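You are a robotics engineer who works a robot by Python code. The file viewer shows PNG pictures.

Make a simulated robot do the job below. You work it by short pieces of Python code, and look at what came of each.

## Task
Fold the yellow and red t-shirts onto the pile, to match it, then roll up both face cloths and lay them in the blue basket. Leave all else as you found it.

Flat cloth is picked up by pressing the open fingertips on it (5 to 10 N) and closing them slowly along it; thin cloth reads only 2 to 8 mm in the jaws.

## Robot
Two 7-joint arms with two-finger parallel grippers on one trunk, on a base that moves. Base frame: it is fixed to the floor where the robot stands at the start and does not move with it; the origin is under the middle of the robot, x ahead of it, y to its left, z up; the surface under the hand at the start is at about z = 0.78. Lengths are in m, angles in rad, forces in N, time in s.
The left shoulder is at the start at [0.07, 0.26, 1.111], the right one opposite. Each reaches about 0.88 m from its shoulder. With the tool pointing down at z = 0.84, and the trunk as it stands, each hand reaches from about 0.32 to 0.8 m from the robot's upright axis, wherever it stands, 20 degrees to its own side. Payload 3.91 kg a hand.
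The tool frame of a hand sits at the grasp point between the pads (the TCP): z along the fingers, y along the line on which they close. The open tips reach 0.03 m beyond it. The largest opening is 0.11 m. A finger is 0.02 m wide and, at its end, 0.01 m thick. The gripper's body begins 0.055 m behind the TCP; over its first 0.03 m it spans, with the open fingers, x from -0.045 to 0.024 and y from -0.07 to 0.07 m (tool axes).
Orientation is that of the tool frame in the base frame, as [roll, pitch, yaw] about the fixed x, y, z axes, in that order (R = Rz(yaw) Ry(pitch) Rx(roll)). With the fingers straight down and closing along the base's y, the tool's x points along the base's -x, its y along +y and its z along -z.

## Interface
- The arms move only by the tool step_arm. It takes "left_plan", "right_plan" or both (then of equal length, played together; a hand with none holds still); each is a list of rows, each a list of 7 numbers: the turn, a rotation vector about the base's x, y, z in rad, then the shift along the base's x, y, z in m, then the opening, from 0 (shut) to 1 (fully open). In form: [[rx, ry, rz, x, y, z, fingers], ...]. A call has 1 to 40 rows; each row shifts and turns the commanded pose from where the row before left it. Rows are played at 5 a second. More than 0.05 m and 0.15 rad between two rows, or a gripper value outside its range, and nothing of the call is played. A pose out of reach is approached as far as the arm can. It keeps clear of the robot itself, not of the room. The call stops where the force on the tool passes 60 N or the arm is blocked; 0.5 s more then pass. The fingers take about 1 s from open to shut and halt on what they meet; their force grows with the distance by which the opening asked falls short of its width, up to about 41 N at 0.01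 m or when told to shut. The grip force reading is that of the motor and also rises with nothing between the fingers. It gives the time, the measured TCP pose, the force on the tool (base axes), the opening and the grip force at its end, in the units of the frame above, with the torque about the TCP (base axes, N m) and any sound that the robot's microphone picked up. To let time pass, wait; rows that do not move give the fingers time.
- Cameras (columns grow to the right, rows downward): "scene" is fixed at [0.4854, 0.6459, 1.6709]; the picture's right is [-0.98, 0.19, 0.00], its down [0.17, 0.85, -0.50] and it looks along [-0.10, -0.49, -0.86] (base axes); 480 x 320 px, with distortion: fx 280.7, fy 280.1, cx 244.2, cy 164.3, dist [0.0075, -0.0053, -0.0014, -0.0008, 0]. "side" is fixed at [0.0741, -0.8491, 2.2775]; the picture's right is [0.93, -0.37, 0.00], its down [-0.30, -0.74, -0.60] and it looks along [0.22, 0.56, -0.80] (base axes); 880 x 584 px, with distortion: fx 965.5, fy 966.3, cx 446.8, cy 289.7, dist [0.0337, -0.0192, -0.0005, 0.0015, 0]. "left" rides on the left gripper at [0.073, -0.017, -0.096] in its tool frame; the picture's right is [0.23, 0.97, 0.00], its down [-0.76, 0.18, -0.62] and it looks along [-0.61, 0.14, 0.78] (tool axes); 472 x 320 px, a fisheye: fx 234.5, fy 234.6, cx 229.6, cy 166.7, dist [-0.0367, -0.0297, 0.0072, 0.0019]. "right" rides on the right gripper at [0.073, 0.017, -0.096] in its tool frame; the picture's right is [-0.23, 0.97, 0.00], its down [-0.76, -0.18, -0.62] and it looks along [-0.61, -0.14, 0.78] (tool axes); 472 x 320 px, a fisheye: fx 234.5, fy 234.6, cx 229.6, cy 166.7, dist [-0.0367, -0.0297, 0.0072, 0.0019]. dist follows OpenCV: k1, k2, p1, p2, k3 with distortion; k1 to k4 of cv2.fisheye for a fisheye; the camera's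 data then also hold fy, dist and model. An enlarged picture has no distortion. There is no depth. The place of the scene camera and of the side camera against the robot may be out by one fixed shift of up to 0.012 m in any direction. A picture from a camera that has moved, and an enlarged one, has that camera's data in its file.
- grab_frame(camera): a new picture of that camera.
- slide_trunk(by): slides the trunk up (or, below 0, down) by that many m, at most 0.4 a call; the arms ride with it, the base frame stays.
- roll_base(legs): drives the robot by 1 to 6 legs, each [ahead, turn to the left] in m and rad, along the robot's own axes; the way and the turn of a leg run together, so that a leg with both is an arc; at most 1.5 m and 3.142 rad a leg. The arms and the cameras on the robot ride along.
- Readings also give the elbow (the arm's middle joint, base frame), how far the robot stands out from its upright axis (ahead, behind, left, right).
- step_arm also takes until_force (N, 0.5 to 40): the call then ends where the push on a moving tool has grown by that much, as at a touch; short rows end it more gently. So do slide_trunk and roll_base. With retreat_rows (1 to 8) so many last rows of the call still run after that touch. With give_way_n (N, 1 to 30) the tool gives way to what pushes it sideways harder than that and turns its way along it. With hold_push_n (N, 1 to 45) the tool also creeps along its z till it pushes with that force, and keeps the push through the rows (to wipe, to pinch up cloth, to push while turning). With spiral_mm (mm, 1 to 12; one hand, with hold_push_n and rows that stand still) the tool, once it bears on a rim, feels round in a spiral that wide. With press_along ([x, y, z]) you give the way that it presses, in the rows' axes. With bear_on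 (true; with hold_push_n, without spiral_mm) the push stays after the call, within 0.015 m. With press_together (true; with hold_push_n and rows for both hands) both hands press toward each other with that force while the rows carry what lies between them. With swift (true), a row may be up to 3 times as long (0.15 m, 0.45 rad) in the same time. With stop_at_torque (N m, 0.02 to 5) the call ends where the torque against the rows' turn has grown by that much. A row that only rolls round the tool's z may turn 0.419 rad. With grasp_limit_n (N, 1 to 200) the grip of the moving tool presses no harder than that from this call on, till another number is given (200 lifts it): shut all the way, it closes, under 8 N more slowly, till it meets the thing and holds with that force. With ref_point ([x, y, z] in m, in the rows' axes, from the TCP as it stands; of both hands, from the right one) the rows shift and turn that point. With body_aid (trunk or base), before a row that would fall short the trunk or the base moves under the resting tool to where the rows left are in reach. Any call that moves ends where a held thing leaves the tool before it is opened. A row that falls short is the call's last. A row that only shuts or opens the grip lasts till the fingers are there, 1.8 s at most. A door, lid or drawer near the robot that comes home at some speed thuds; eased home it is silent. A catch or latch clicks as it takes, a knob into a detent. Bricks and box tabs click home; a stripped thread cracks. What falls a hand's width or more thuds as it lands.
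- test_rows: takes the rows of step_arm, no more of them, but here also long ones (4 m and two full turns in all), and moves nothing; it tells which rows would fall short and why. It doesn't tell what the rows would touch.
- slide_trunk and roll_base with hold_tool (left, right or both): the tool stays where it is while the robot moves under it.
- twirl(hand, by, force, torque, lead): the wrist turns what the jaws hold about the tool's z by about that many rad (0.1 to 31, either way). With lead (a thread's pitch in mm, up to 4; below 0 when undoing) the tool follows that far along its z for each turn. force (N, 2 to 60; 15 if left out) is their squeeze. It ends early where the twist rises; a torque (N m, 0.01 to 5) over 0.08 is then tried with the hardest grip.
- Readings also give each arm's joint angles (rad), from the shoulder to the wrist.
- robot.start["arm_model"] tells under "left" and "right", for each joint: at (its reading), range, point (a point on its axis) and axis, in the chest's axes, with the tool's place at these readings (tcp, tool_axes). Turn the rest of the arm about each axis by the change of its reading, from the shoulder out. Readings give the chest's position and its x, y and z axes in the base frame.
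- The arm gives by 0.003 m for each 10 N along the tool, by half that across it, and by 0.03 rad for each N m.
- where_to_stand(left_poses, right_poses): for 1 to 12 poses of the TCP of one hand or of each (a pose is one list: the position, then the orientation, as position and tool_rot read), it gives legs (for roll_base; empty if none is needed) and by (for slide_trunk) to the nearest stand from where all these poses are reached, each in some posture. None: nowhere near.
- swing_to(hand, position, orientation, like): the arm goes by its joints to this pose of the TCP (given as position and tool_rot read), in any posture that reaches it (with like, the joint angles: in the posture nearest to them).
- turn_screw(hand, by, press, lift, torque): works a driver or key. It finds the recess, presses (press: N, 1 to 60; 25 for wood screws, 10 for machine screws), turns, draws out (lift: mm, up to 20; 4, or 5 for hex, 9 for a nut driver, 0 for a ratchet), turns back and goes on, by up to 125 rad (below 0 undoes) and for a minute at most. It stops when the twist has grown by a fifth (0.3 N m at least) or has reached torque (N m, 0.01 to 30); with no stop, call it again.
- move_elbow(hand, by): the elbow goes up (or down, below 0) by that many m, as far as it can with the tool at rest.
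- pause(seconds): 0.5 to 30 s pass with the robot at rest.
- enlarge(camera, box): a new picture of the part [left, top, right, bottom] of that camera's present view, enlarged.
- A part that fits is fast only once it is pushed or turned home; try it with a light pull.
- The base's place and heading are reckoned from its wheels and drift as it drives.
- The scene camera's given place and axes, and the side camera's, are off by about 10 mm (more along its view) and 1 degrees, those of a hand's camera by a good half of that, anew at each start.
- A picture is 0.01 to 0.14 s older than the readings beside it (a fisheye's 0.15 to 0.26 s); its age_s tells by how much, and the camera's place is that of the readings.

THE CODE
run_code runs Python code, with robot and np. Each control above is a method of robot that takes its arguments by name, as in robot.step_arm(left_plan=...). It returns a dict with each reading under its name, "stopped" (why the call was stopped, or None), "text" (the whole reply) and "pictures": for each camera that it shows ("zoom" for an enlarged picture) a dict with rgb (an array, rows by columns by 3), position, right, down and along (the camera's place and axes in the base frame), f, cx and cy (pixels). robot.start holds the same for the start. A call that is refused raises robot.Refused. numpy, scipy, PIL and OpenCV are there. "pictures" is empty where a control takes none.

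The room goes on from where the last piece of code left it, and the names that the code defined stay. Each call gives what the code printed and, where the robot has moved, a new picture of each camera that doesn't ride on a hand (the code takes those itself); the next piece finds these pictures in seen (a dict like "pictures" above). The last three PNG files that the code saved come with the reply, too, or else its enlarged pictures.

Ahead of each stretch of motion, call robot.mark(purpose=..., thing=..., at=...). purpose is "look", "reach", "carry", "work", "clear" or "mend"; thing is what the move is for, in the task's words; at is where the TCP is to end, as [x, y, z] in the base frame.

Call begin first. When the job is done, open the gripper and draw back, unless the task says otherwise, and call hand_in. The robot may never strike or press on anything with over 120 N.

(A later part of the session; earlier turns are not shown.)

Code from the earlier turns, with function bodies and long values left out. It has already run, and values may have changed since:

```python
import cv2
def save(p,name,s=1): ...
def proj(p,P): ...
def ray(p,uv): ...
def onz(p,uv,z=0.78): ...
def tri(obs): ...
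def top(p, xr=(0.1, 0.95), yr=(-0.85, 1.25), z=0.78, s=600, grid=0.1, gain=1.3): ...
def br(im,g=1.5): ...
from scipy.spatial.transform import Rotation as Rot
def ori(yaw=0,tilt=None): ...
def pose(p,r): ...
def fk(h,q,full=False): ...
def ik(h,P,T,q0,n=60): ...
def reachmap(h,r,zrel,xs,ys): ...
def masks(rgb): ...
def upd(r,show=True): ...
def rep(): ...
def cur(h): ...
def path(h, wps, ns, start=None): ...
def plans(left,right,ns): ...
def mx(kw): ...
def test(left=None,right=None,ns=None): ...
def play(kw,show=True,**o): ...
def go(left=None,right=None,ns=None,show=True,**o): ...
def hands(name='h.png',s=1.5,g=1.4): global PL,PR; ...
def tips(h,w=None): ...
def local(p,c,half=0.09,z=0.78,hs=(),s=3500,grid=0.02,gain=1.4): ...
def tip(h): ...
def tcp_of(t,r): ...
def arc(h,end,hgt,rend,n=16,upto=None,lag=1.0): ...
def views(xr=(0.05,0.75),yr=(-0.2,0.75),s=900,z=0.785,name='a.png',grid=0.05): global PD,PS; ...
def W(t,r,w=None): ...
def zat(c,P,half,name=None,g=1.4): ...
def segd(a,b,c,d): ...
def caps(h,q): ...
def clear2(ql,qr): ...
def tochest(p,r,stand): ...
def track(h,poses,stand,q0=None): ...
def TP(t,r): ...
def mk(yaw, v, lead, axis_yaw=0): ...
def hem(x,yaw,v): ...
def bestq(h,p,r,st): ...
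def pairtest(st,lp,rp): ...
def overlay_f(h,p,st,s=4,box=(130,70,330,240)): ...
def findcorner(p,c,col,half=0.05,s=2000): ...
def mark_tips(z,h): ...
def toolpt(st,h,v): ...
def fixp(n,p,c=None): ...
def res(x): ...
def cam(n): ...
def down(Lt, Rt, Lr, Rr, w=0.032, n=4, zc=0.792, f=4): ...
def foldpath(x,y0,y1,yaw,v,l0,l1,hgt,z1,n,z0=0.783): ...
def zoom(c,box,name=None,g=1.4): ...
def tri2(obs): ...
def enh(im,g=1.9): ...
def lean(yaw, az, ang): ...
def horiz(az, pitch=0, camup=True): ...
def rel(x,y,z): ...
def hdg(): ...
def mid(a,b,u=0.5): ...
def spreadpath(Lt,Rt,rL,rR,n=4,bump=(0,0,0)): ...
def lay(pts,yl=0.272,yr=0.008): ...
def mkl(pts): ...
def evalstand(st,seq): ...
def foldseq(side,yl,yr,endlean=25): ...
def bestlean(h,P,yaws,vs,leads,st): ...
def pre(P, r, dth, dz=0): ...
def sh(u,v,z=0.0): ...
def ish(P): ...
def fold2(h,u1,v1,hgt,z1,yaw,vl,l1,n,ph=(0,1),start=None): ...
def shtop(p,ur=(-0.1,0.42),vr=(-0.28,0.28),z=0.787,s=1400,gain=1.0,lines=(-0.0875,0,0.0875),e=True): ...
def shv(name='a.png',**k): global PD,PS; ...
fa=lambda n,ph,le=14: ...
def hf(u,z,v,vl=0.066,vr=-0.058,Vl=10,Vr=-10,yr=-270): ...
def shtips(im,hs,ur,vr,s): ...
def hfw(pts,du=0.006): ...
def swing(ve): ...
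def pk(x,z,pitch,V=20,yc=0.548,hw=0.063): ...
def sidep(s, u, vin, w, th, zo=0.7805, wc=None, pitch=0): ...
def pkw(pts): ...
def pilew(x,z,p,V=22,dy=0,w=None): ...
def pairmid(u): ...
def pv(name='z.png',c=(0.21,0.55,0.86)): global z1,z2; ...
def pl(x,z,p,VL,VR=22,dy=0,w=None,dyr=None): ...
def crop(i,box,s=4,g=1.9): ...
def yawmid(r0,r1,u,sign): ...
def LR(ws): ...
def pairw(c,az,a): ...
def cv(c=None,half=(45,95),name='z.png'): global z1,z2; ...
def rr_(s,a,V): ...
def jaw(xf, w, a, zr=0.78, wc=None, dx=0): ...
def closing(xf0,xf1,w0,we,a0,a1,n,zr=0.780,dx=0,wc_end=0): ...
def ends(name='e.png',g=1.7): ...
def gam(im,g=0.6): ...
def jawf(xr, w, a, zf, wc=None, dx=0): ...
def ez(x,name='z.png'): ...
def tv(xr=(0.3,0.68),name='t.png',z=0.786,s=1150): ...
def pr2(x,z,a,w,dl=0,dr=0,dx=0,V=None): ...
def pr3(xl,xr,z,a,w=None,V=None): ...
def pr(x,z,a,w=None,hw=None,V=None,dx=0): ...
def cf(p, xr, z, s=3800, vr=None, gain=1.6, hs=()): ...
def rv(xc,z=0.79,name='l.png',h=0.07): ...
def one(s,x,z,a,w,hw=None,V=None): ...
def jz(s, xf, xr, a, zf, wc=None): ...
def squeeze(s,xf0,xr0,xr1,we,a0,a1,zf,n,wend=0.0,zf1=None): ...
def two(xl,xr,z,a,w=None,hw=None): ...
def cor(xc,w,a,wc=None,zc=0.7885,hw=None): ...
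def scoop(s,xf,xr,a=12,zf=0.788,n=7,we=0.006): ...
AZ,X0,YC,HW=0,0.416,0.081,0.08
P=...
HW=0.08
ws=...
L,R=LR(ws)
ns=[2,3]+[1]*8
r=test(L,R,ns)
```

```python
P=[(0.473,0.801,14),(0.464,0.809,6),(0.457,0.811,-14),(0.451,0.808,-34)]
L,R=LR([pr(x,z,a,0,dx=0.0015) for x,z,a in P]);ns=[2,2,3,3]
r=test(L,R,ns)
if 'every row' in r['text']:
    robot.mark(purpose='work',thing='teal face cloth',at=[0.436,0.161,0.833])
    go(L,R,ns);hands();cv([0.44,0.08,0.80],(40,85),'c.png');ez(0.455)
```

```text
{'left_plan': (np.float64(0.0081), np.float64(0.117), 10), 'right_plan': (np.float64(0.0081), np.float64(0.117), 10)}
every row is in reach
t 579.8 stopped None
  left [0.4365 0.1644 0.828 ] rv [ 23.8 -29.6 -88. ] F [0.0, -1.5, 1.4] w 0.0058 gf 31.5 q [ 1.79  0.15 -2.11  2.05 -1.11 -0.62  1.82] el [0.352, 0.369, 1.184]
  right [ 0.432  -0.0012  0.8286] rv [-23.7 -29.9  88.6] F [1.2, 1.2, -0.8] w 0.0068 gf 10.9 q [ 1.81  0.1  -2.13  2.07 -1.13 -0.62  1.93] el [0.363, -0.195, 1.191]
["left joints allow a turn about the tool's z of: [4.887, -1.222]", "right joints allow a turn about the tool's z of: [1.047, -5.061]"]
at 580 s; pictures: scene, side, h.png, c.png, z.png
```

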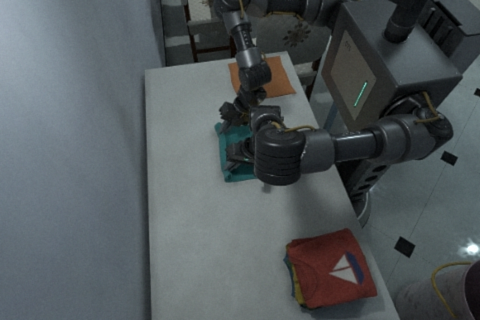

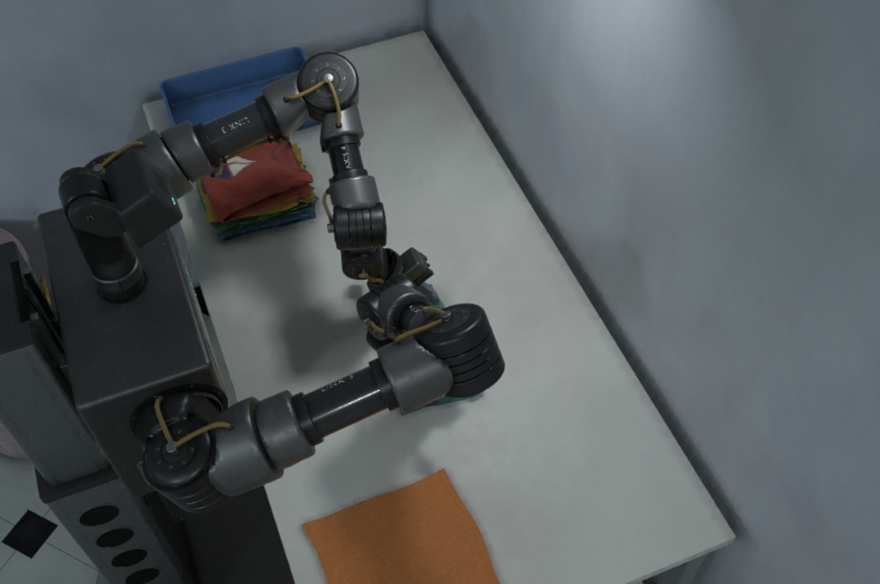

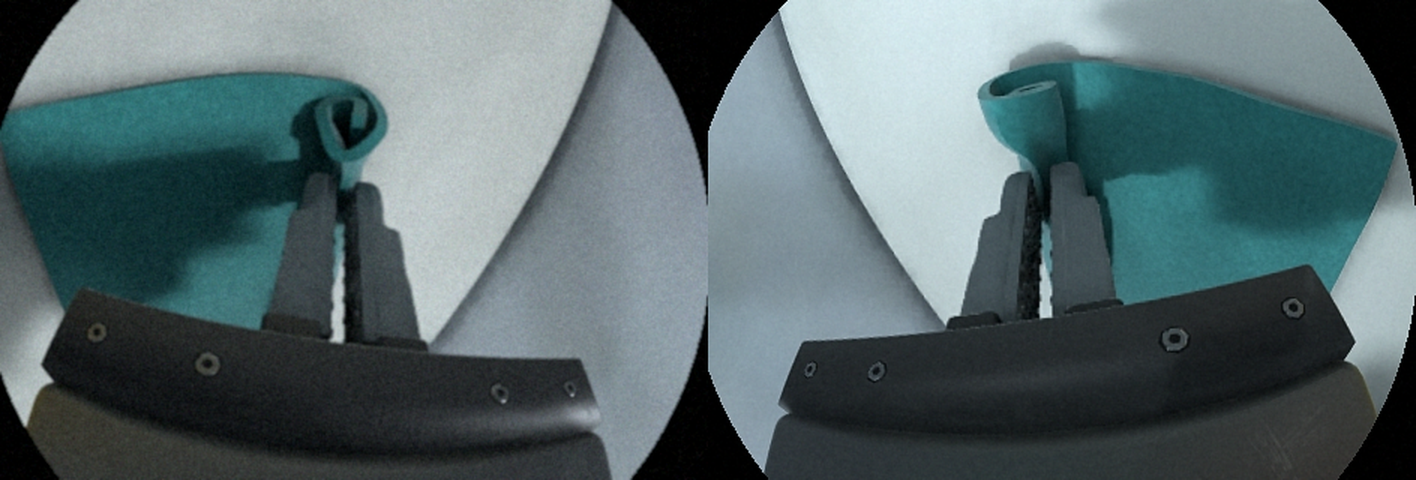

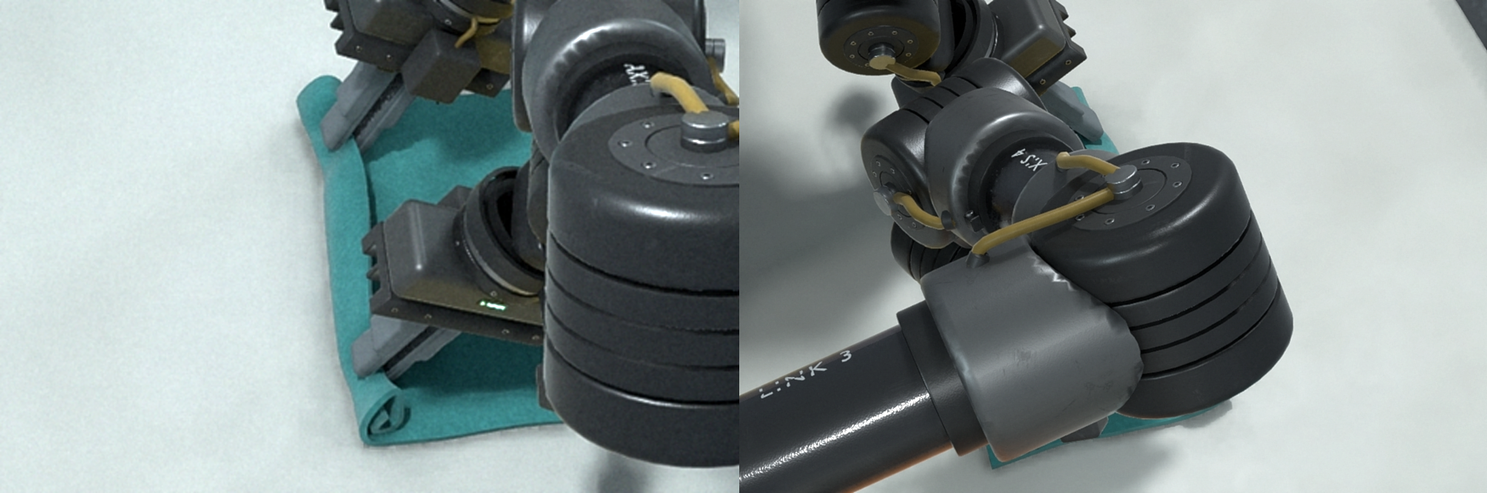

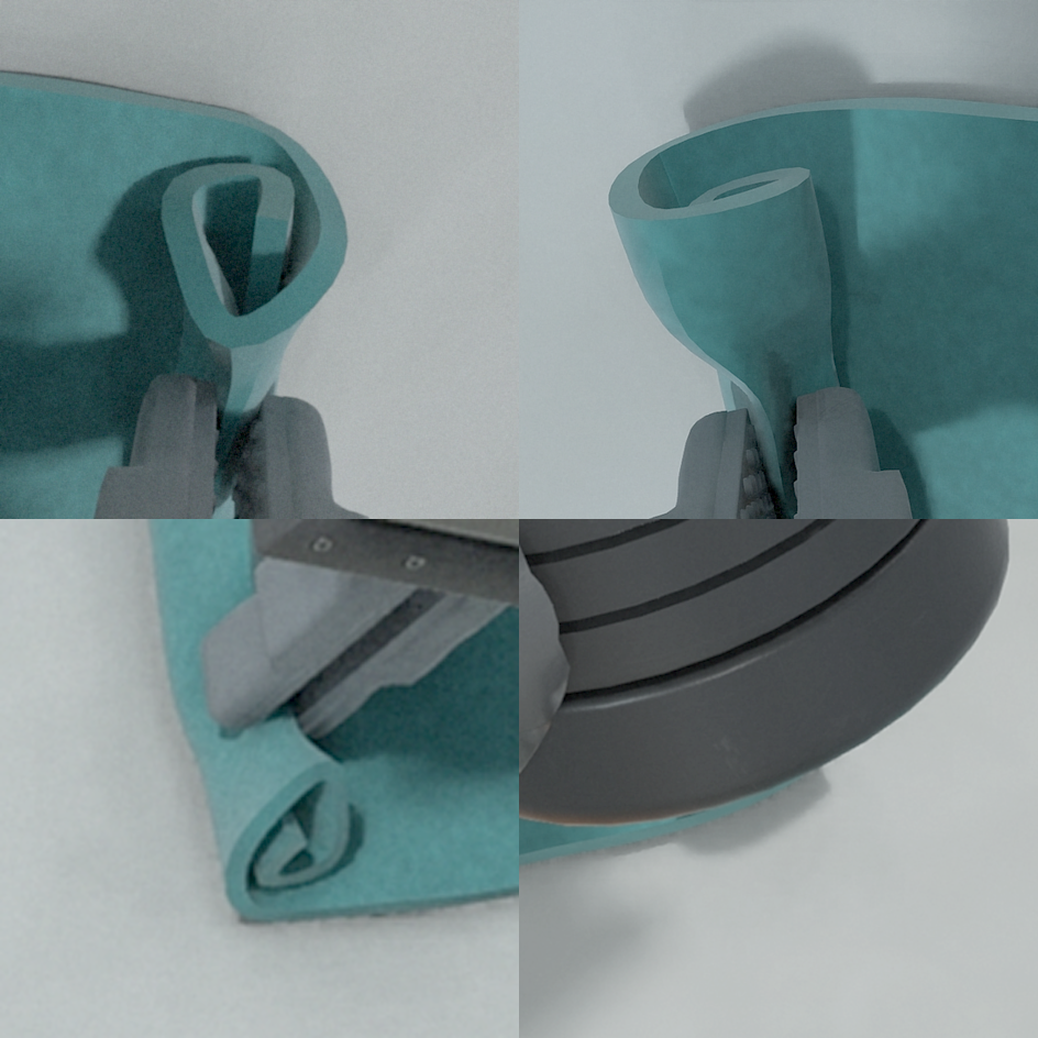

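```python
ws=[two(0.449,0.446,0.805,-47,0),two(0.443,0.438,0.803,-52,0),two(0.438,0.431,0.7995,-52,0)]
L,R=LR(ws);ns=[2,2,2]
r=test(L,R,ns)
if 'every row' in r['text']:
    robot.mark(purpose='work',thing='teal face cloth',at=[0.414,0.163,0.818])
    go(L,R,ns);hands();cv([0.43,0.08,0.80],(40,85),'c.png');ez(0.445)
```

```text
{'left_plan': (np.float64(0.0051), np.float64(0.113), 6), 'right_plan': (np.float64(0.0053), np.float64(0.113), 6)}
every row is in reach
t 581.4 stopped None
  left [0.4169 0.1641 0.8198] rv [ 36.4 -43.5 -85.8] F [0.0, -1.2, 2.8] w 0.0056 gf 30.7 q [ 1.74 -0.1  -2.32  2.17 -1.45 -1.01  2.44] el [0.354, 0.277, 1.16]
  right [ 0.4081 -0.001   0.818 ] rv [-37.3 -44.3  85.3] F [0.9, 0.1, 0.2] w 0.0068 gf 11.5 q [ 1.81 -0.32 -2.49  2.19 -1.42 -0.95  2.75] el [0.337, -0.045, 1.178]
["left joints allow a turn about the tool's z of: [0.0, -0.524]", "right joints allow a turn about the tool's z of: [0.175, -5.76]"]
at 581 s; pictures: scene, side, h.png, c.png, z.png
```

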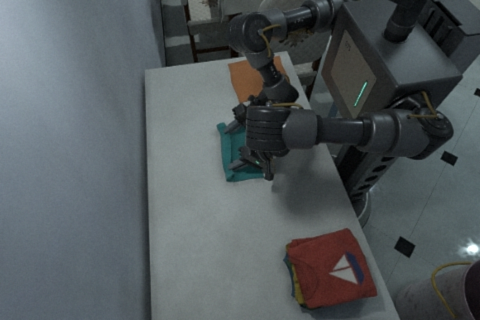

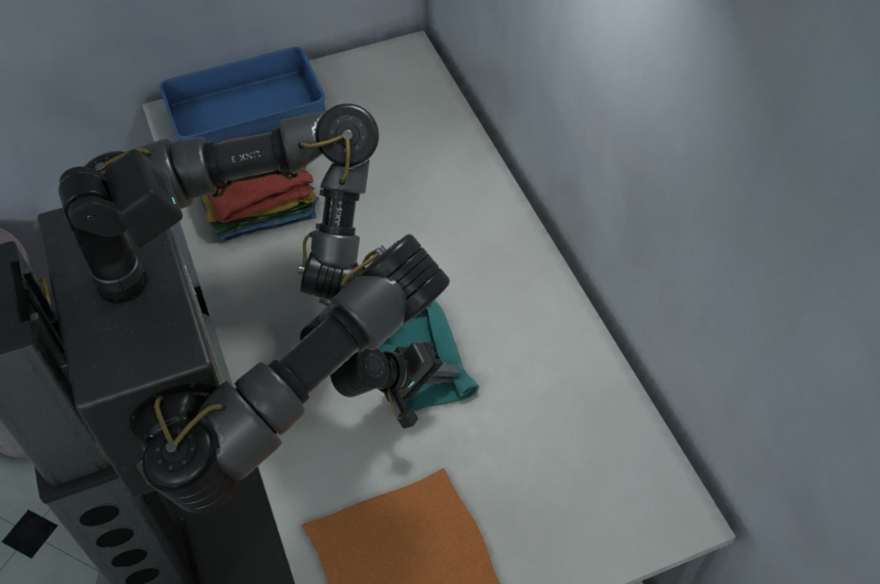

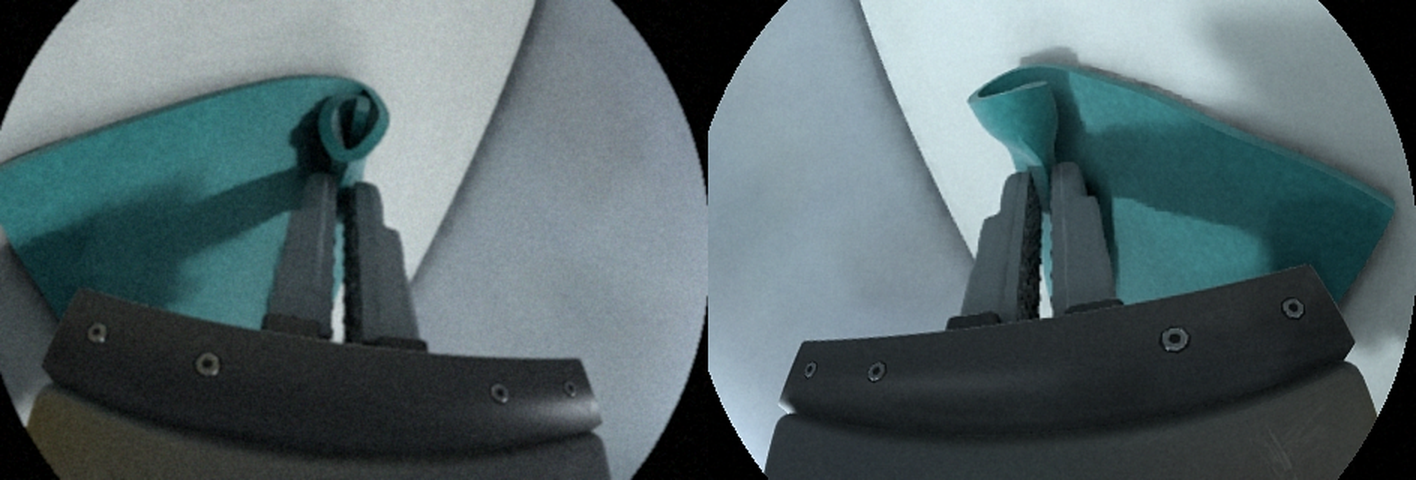

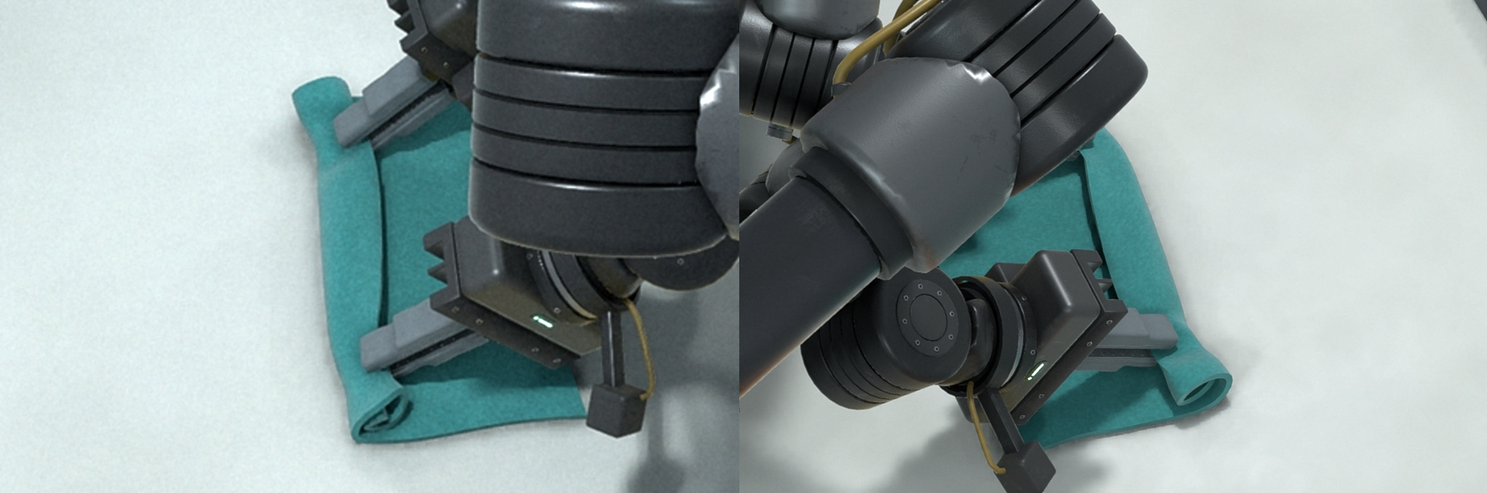

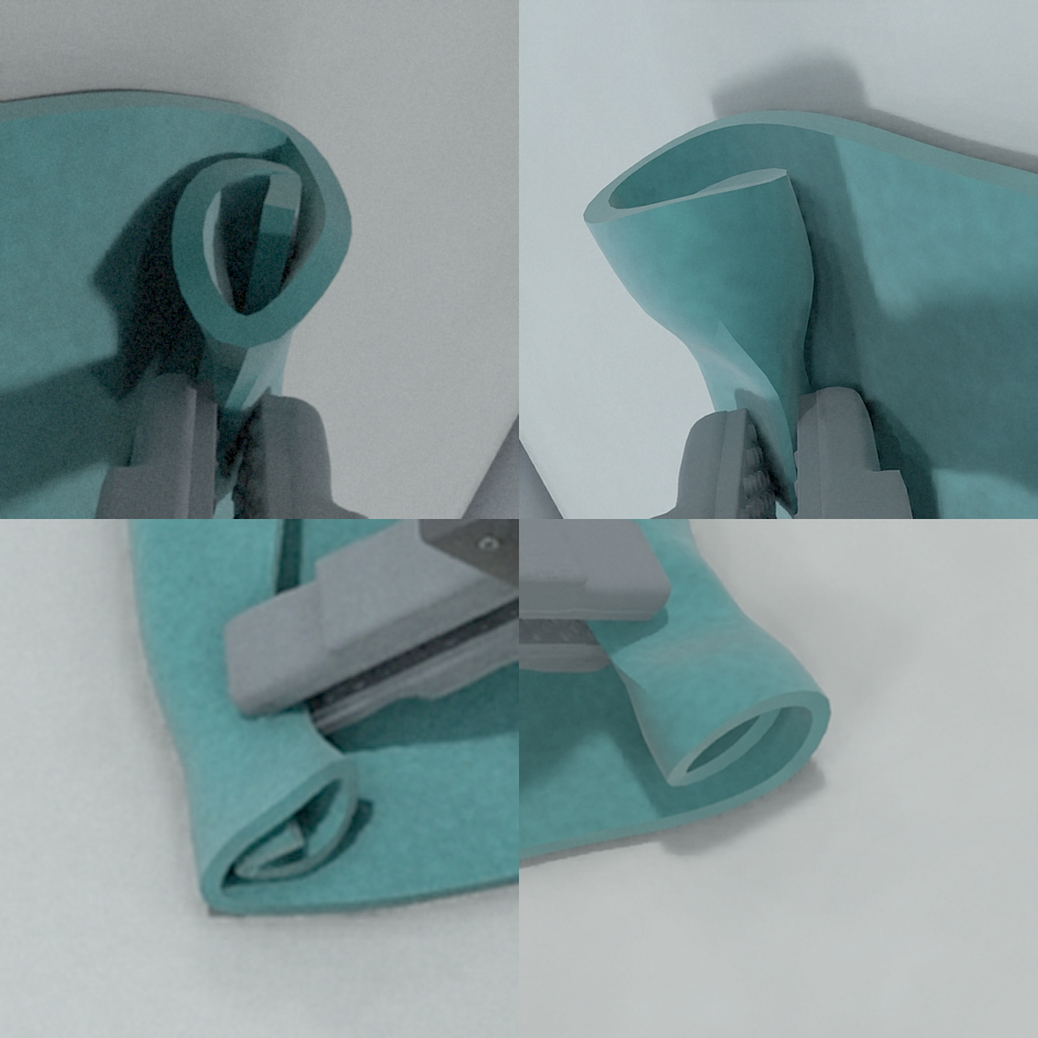

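```python
def oneT(s,x,z,a,w,T,V=0,hw=None):
    hw=HW if hw is None else hw
    Rz=Rot.from_euler('z',AZ,degrees=True);o=np.array([X0,YC,0])
    return W(o+Rz.apply([x-X0,s*hw,z]),Rz*Rot.from_euler('x',-s*T,degrees=True)*rr_(s,a,V),w)
for T,V in((10,0),(12,-2),(10,2)):
    R=[oneT(-1,0.431,0.801,-50,0,T,V,0.0815),oneT(-1,0.422,0.80,-50,0,T,V,0.0815)]
    L=[oneT(1,0.438,0.801,-50,0,3,4,0.081),oneT(1,0.433,0.80,-50,0,3,4,0.081)]
    test(L,R,[3,2])
```

```text
{'left_plan': (np.float64(0.0031), np.float64(0.017), 5), 'right_plan': (np.float64(0.0061), np.float64(0.048), 5)}
every row is in reach
{'left_plan': (np.float64(0.0031), np.float64(0.017), 5), 'right_plan': (np.float64(0.0061), np.float64(0.056), 5)}
every row is in reach
{'left_plan': (np.float64(0.0031), np.float64(0.017), 5), 'right_plan': (np.float64(0.0061), np.float64(0.051), 5)}
every row is in reach
at 581 s; pictures: scene, side
```

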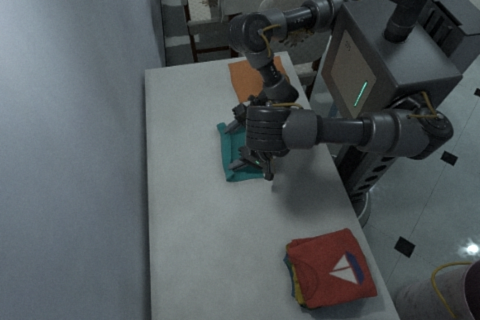

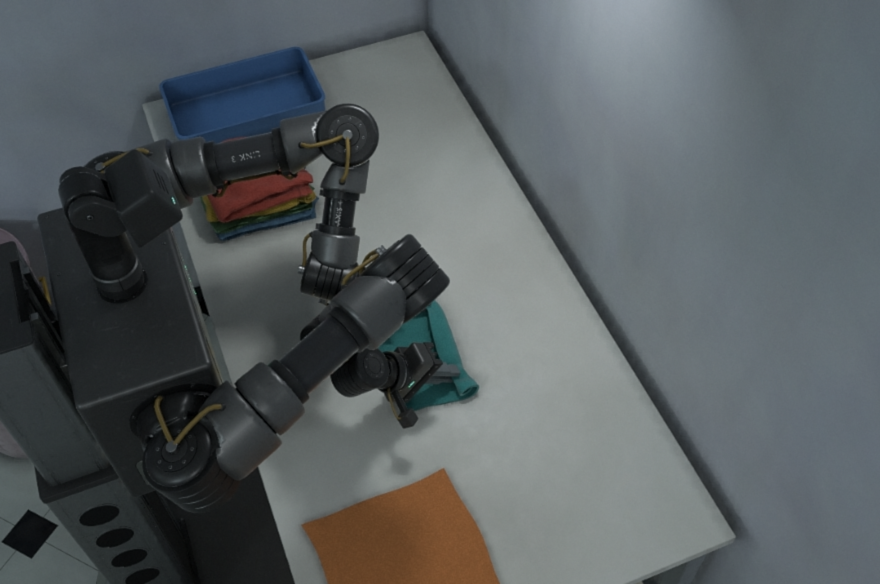

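```python
R=[oneT(-1,0.431,0.8015,-50,0,13,0,0.0815),oneT(-1,0.422,0.8005,-50,0,13,-1,0.0815)]
L=[oneT(1,0.438,0.801,-50,0,3,4,0.081),oneT(1,0.434,0.80,-50,0,3,4,0.081)]
r=test(L,R,[3,2])
if 'every row' in r['text']:
    robot.mark(purpose='work',thing='teal face cloth',at=[0.40,-0.005,0.819])
    go(L,R,[3,2]);hands();cv([0.43,0.08,0.80],(40,85),'c.png');ez(0.445)
```

```text
{'left_plan': (np.float64(0.0025), np.float64(0.017), 5), 'right_plan': (np.float64(0.0061), np.float64(0.063), 5)}
every row is in reach
t 582.8 stopped None
  left [0.4112 0.1635 0.8195] rv [ 34.1 -44.2 -84.2] F [0.0, -3.1, 3.6] w 0.0056 gf 30.9 q [ 1.81 -0.17 -2.42  2.2  -1.31 -1.01  2.52] el [0.347, 0.254, 1.182]
  right [ 0.3993 -0.0047  0.8187] rv [-29.3 -47.   77.2] F [1.2, 1.8, -0.9] w 0.0068 gf 10.4 q [ 1.81 -0.28 -2.48  2.24 -1.4  -1.    2.91] el [0.341, -0.059, 1.18]
["left joints allow a turn about the tool's z of: [5.585, -0.524]", "right joints allow a turn about the tool's z of: [0.0, -5.934]"]
at 583 s; pictures: scene, side, h.png, c.png, z.png
```

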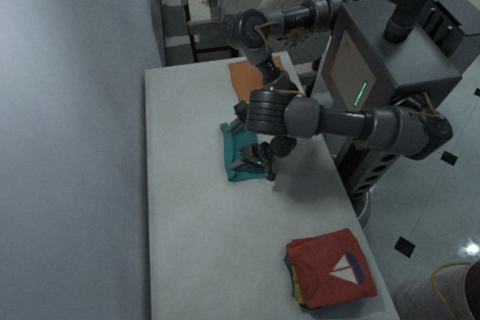

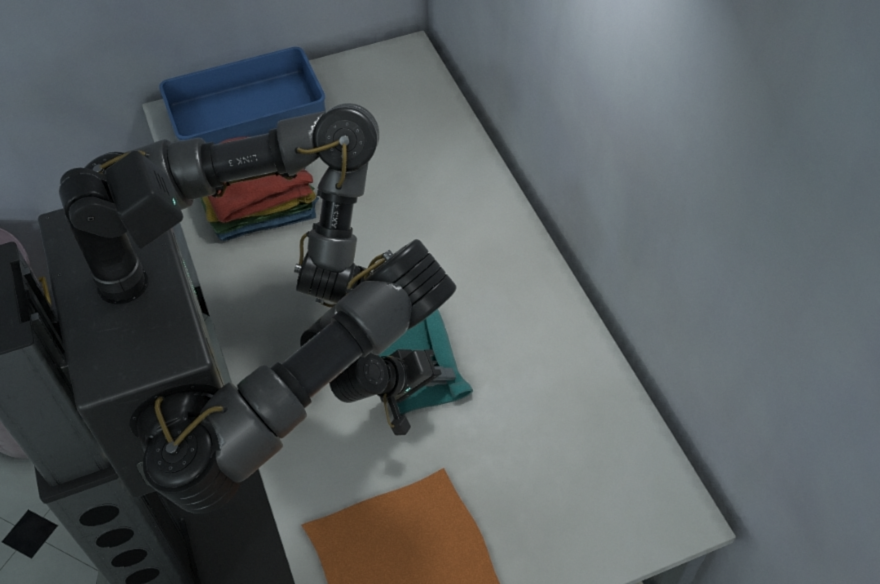

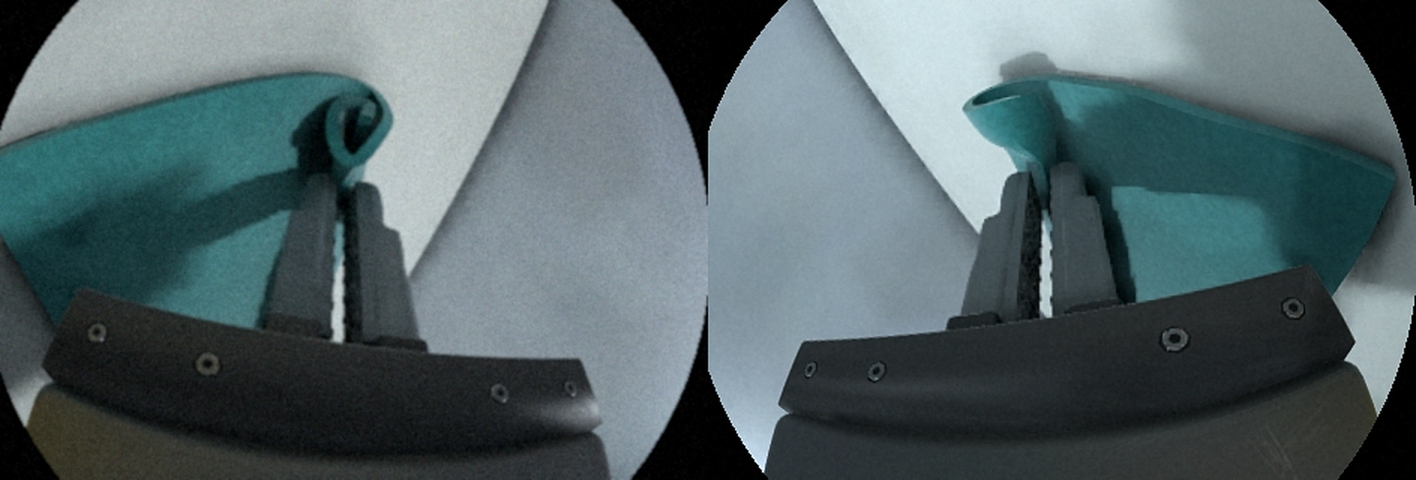

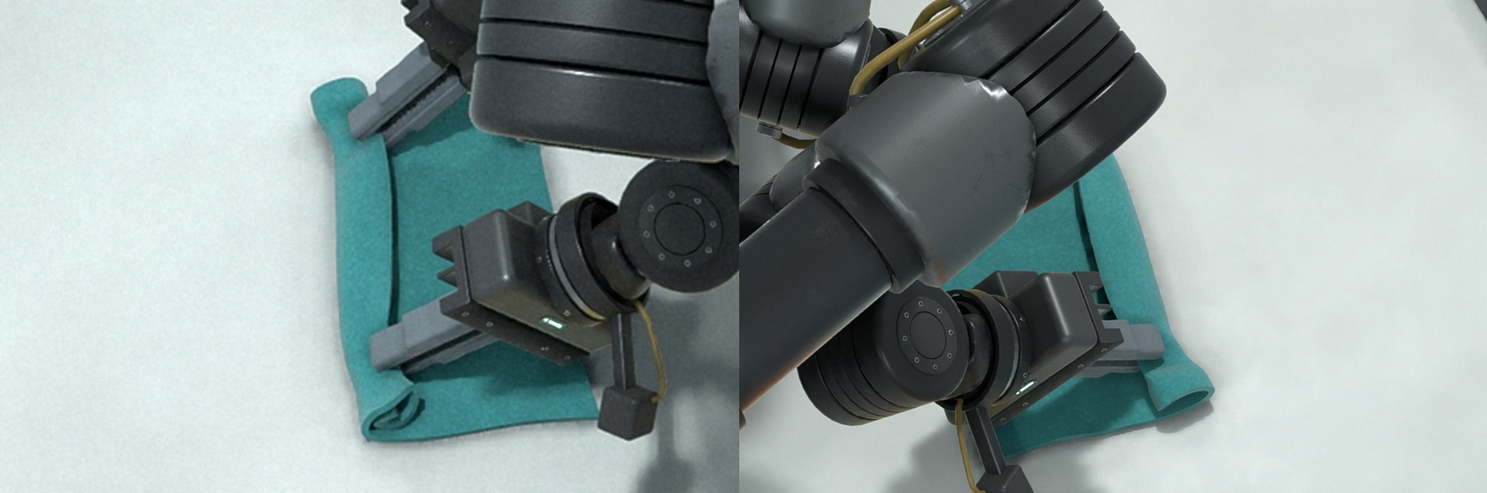

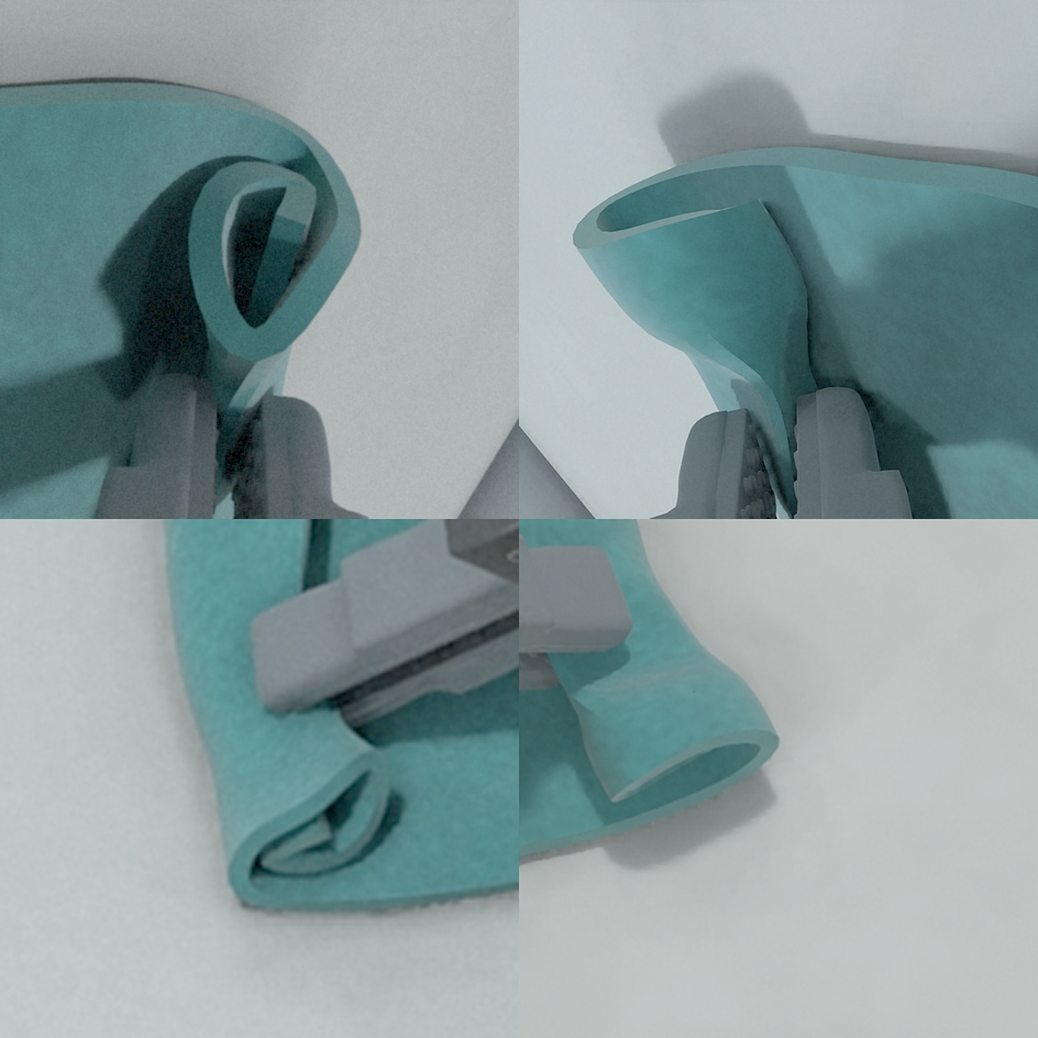

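```python
a=zat('scene',[0.425,0.07,0.795],22);b=zat('side',[0.425,0.06,0.795],45)
save(gam(np.hstack([cv2.resize(a['rgb'],(876,584),interpolation=cv2.INTER_CUBIC),b['rgb']])),'z.png',0.9)
a=zoom('left',[170,90,290,230]);b=zoom('right',[190,90,310,230])
save(gam(np.hstack([a['rgb'],b['rgb']])),'z2.png',1.3)
```

```text
Traceback (most recent call last):
  File "code208", line 2, in <module>
    save(gam(np.hstack([cv2.resize(a['rgb'],(876,584),interpolation=cv2.INTER_CUBIC),b['rgb']])),'z.png',0.9)
             ~~~~~~~~~^^^^^^^^^^^^^^^^^^^^^^^^^^^^^^^^^^^^^^^^^^^^^^^^^^^^^^^^^^^^^^^^^^^^^^^^^
ValueError: all the input array dimensions except for the concatenation axis must match exactly, but along dimension 0, the array at index 0 has size 584 and the array at index 1 has size 580
at 583 s; pictures: 1077_zoom.png, 1078_zoom.png
```

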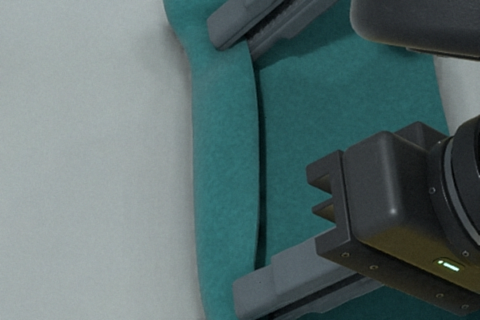

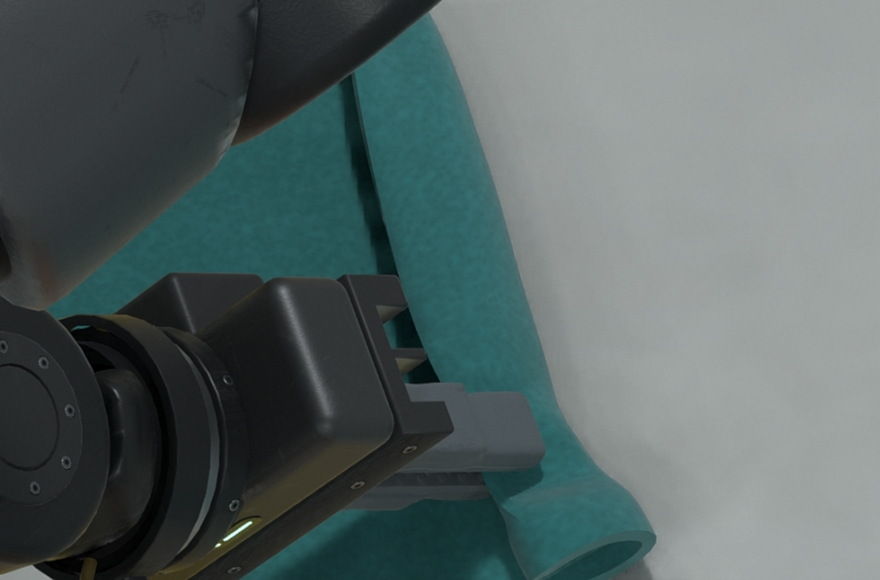

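```python
a=zat('scene',[0.39,0.08,0.785],42)
save(np.hstack([cf(PL,(0.30,0.48),0.785,3000,(0,0.15)),cf(PR,(0.30,0.48),0.785,3000,(-0.15,0)),cf(a,(0.30,0.48),0.79,3000,(-0.15,0.15))]),'l.png',0.9)
a=zoom('left',[170,90,290,230]);b=zoom('right',[190,90,310,230])
save(gam(np.hstack([a['rgb'],b['rgb']])),'z2.png',1.3)
```

```text
at 583 s; pictures: l.png, z2.png
```

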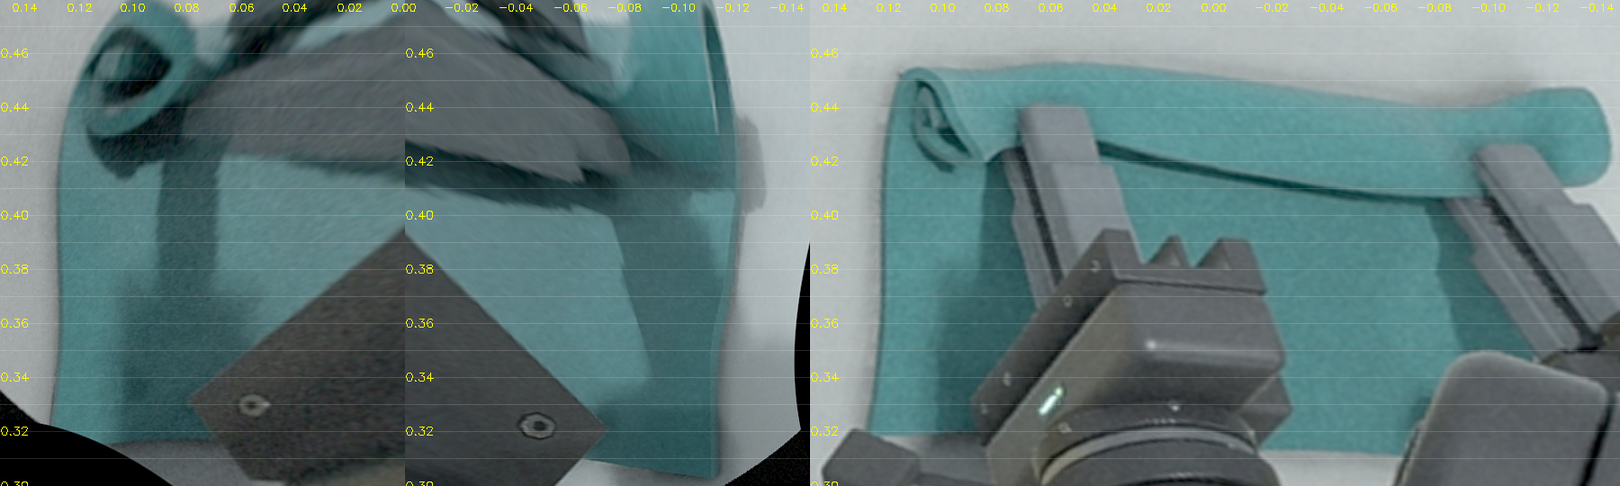

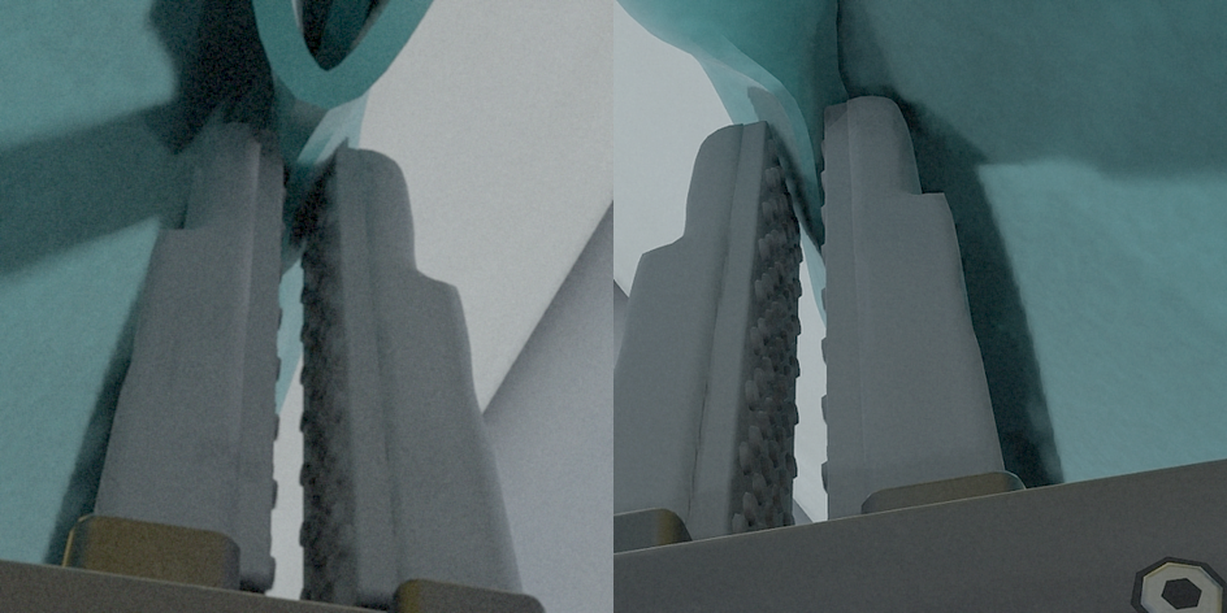

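```python
L=[oneT(1,0.4395,0.8075,-49,0.022,3,4,0.081),oneT(1,0.420,0.809,-42,0.024,3,4,0.081),oneT(1,0.418,0.826,-32,0.026,1,3,0.081),oneT(1,0.435,0.835,-10,0.03,0,1,0.081),oneT(1,0.451,0.826,8,0.03,0,0,0.081)]
R=[oneT(-1,0.4275,0.808,-49,0.022,12,0,0.0825),oneT(-1,0.408,0.8095,-42,0.024,9,1,0.0825),oneT(-1,0.406,0.826,-32,0.026,4,2,0.083),oneT(-1,0.424,0.835,-10,0.03,0,1,0.086),oneT(-1,0.44,0.826,8,0.03,0,0,0.088)]
ns=[3,2,2,3,3]
r=test(L,R,ns)
if 'every row' in r['text']:
    robot.mark(purpose='reach',thing='teal face cloth',at=[0.455,0.162,0.856])
    go(L,R,ns);hands();rv(0.39,0.79,h=0.1);ez(0.44)
```

```text
{'left_plan': (np.float64(0.012), np.float64(0.129), 13), 'right_plan': (np.float64(0.0124), np.float64(0.131), 13)}
every row is in reach
t 586.0 stopped None
  left [0.4548 0.1632 0.855 ] rv [ -5.9   6.7 -89.8] F [0.0, 0.5, 0.2] w 0.0286 gf 0.0 q [ 1.85  0.08 -2.11  1.44 -1.13  0.47  1.34] el [0.349, 0.34, 1.207]
  right [ 0.4438 -0.0077  0.8555] rv [ 6.2  6.5 90.1] F [0.1, -0.1, 0.5] w 0.0302 gf 0.1 q [ 1.89  0.09 -2.16  1.54 -1.04  0.48  1.46] el [0.356, -0.192, 1.222]
["left joints allow a turn about the tool's z of: [4.538, -1.745]", "right joints allow a turn about the tool's z of: [1.571, -4.538]"]
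at 586 s; pictures: scene, side, h.png, l.png, z.png
```

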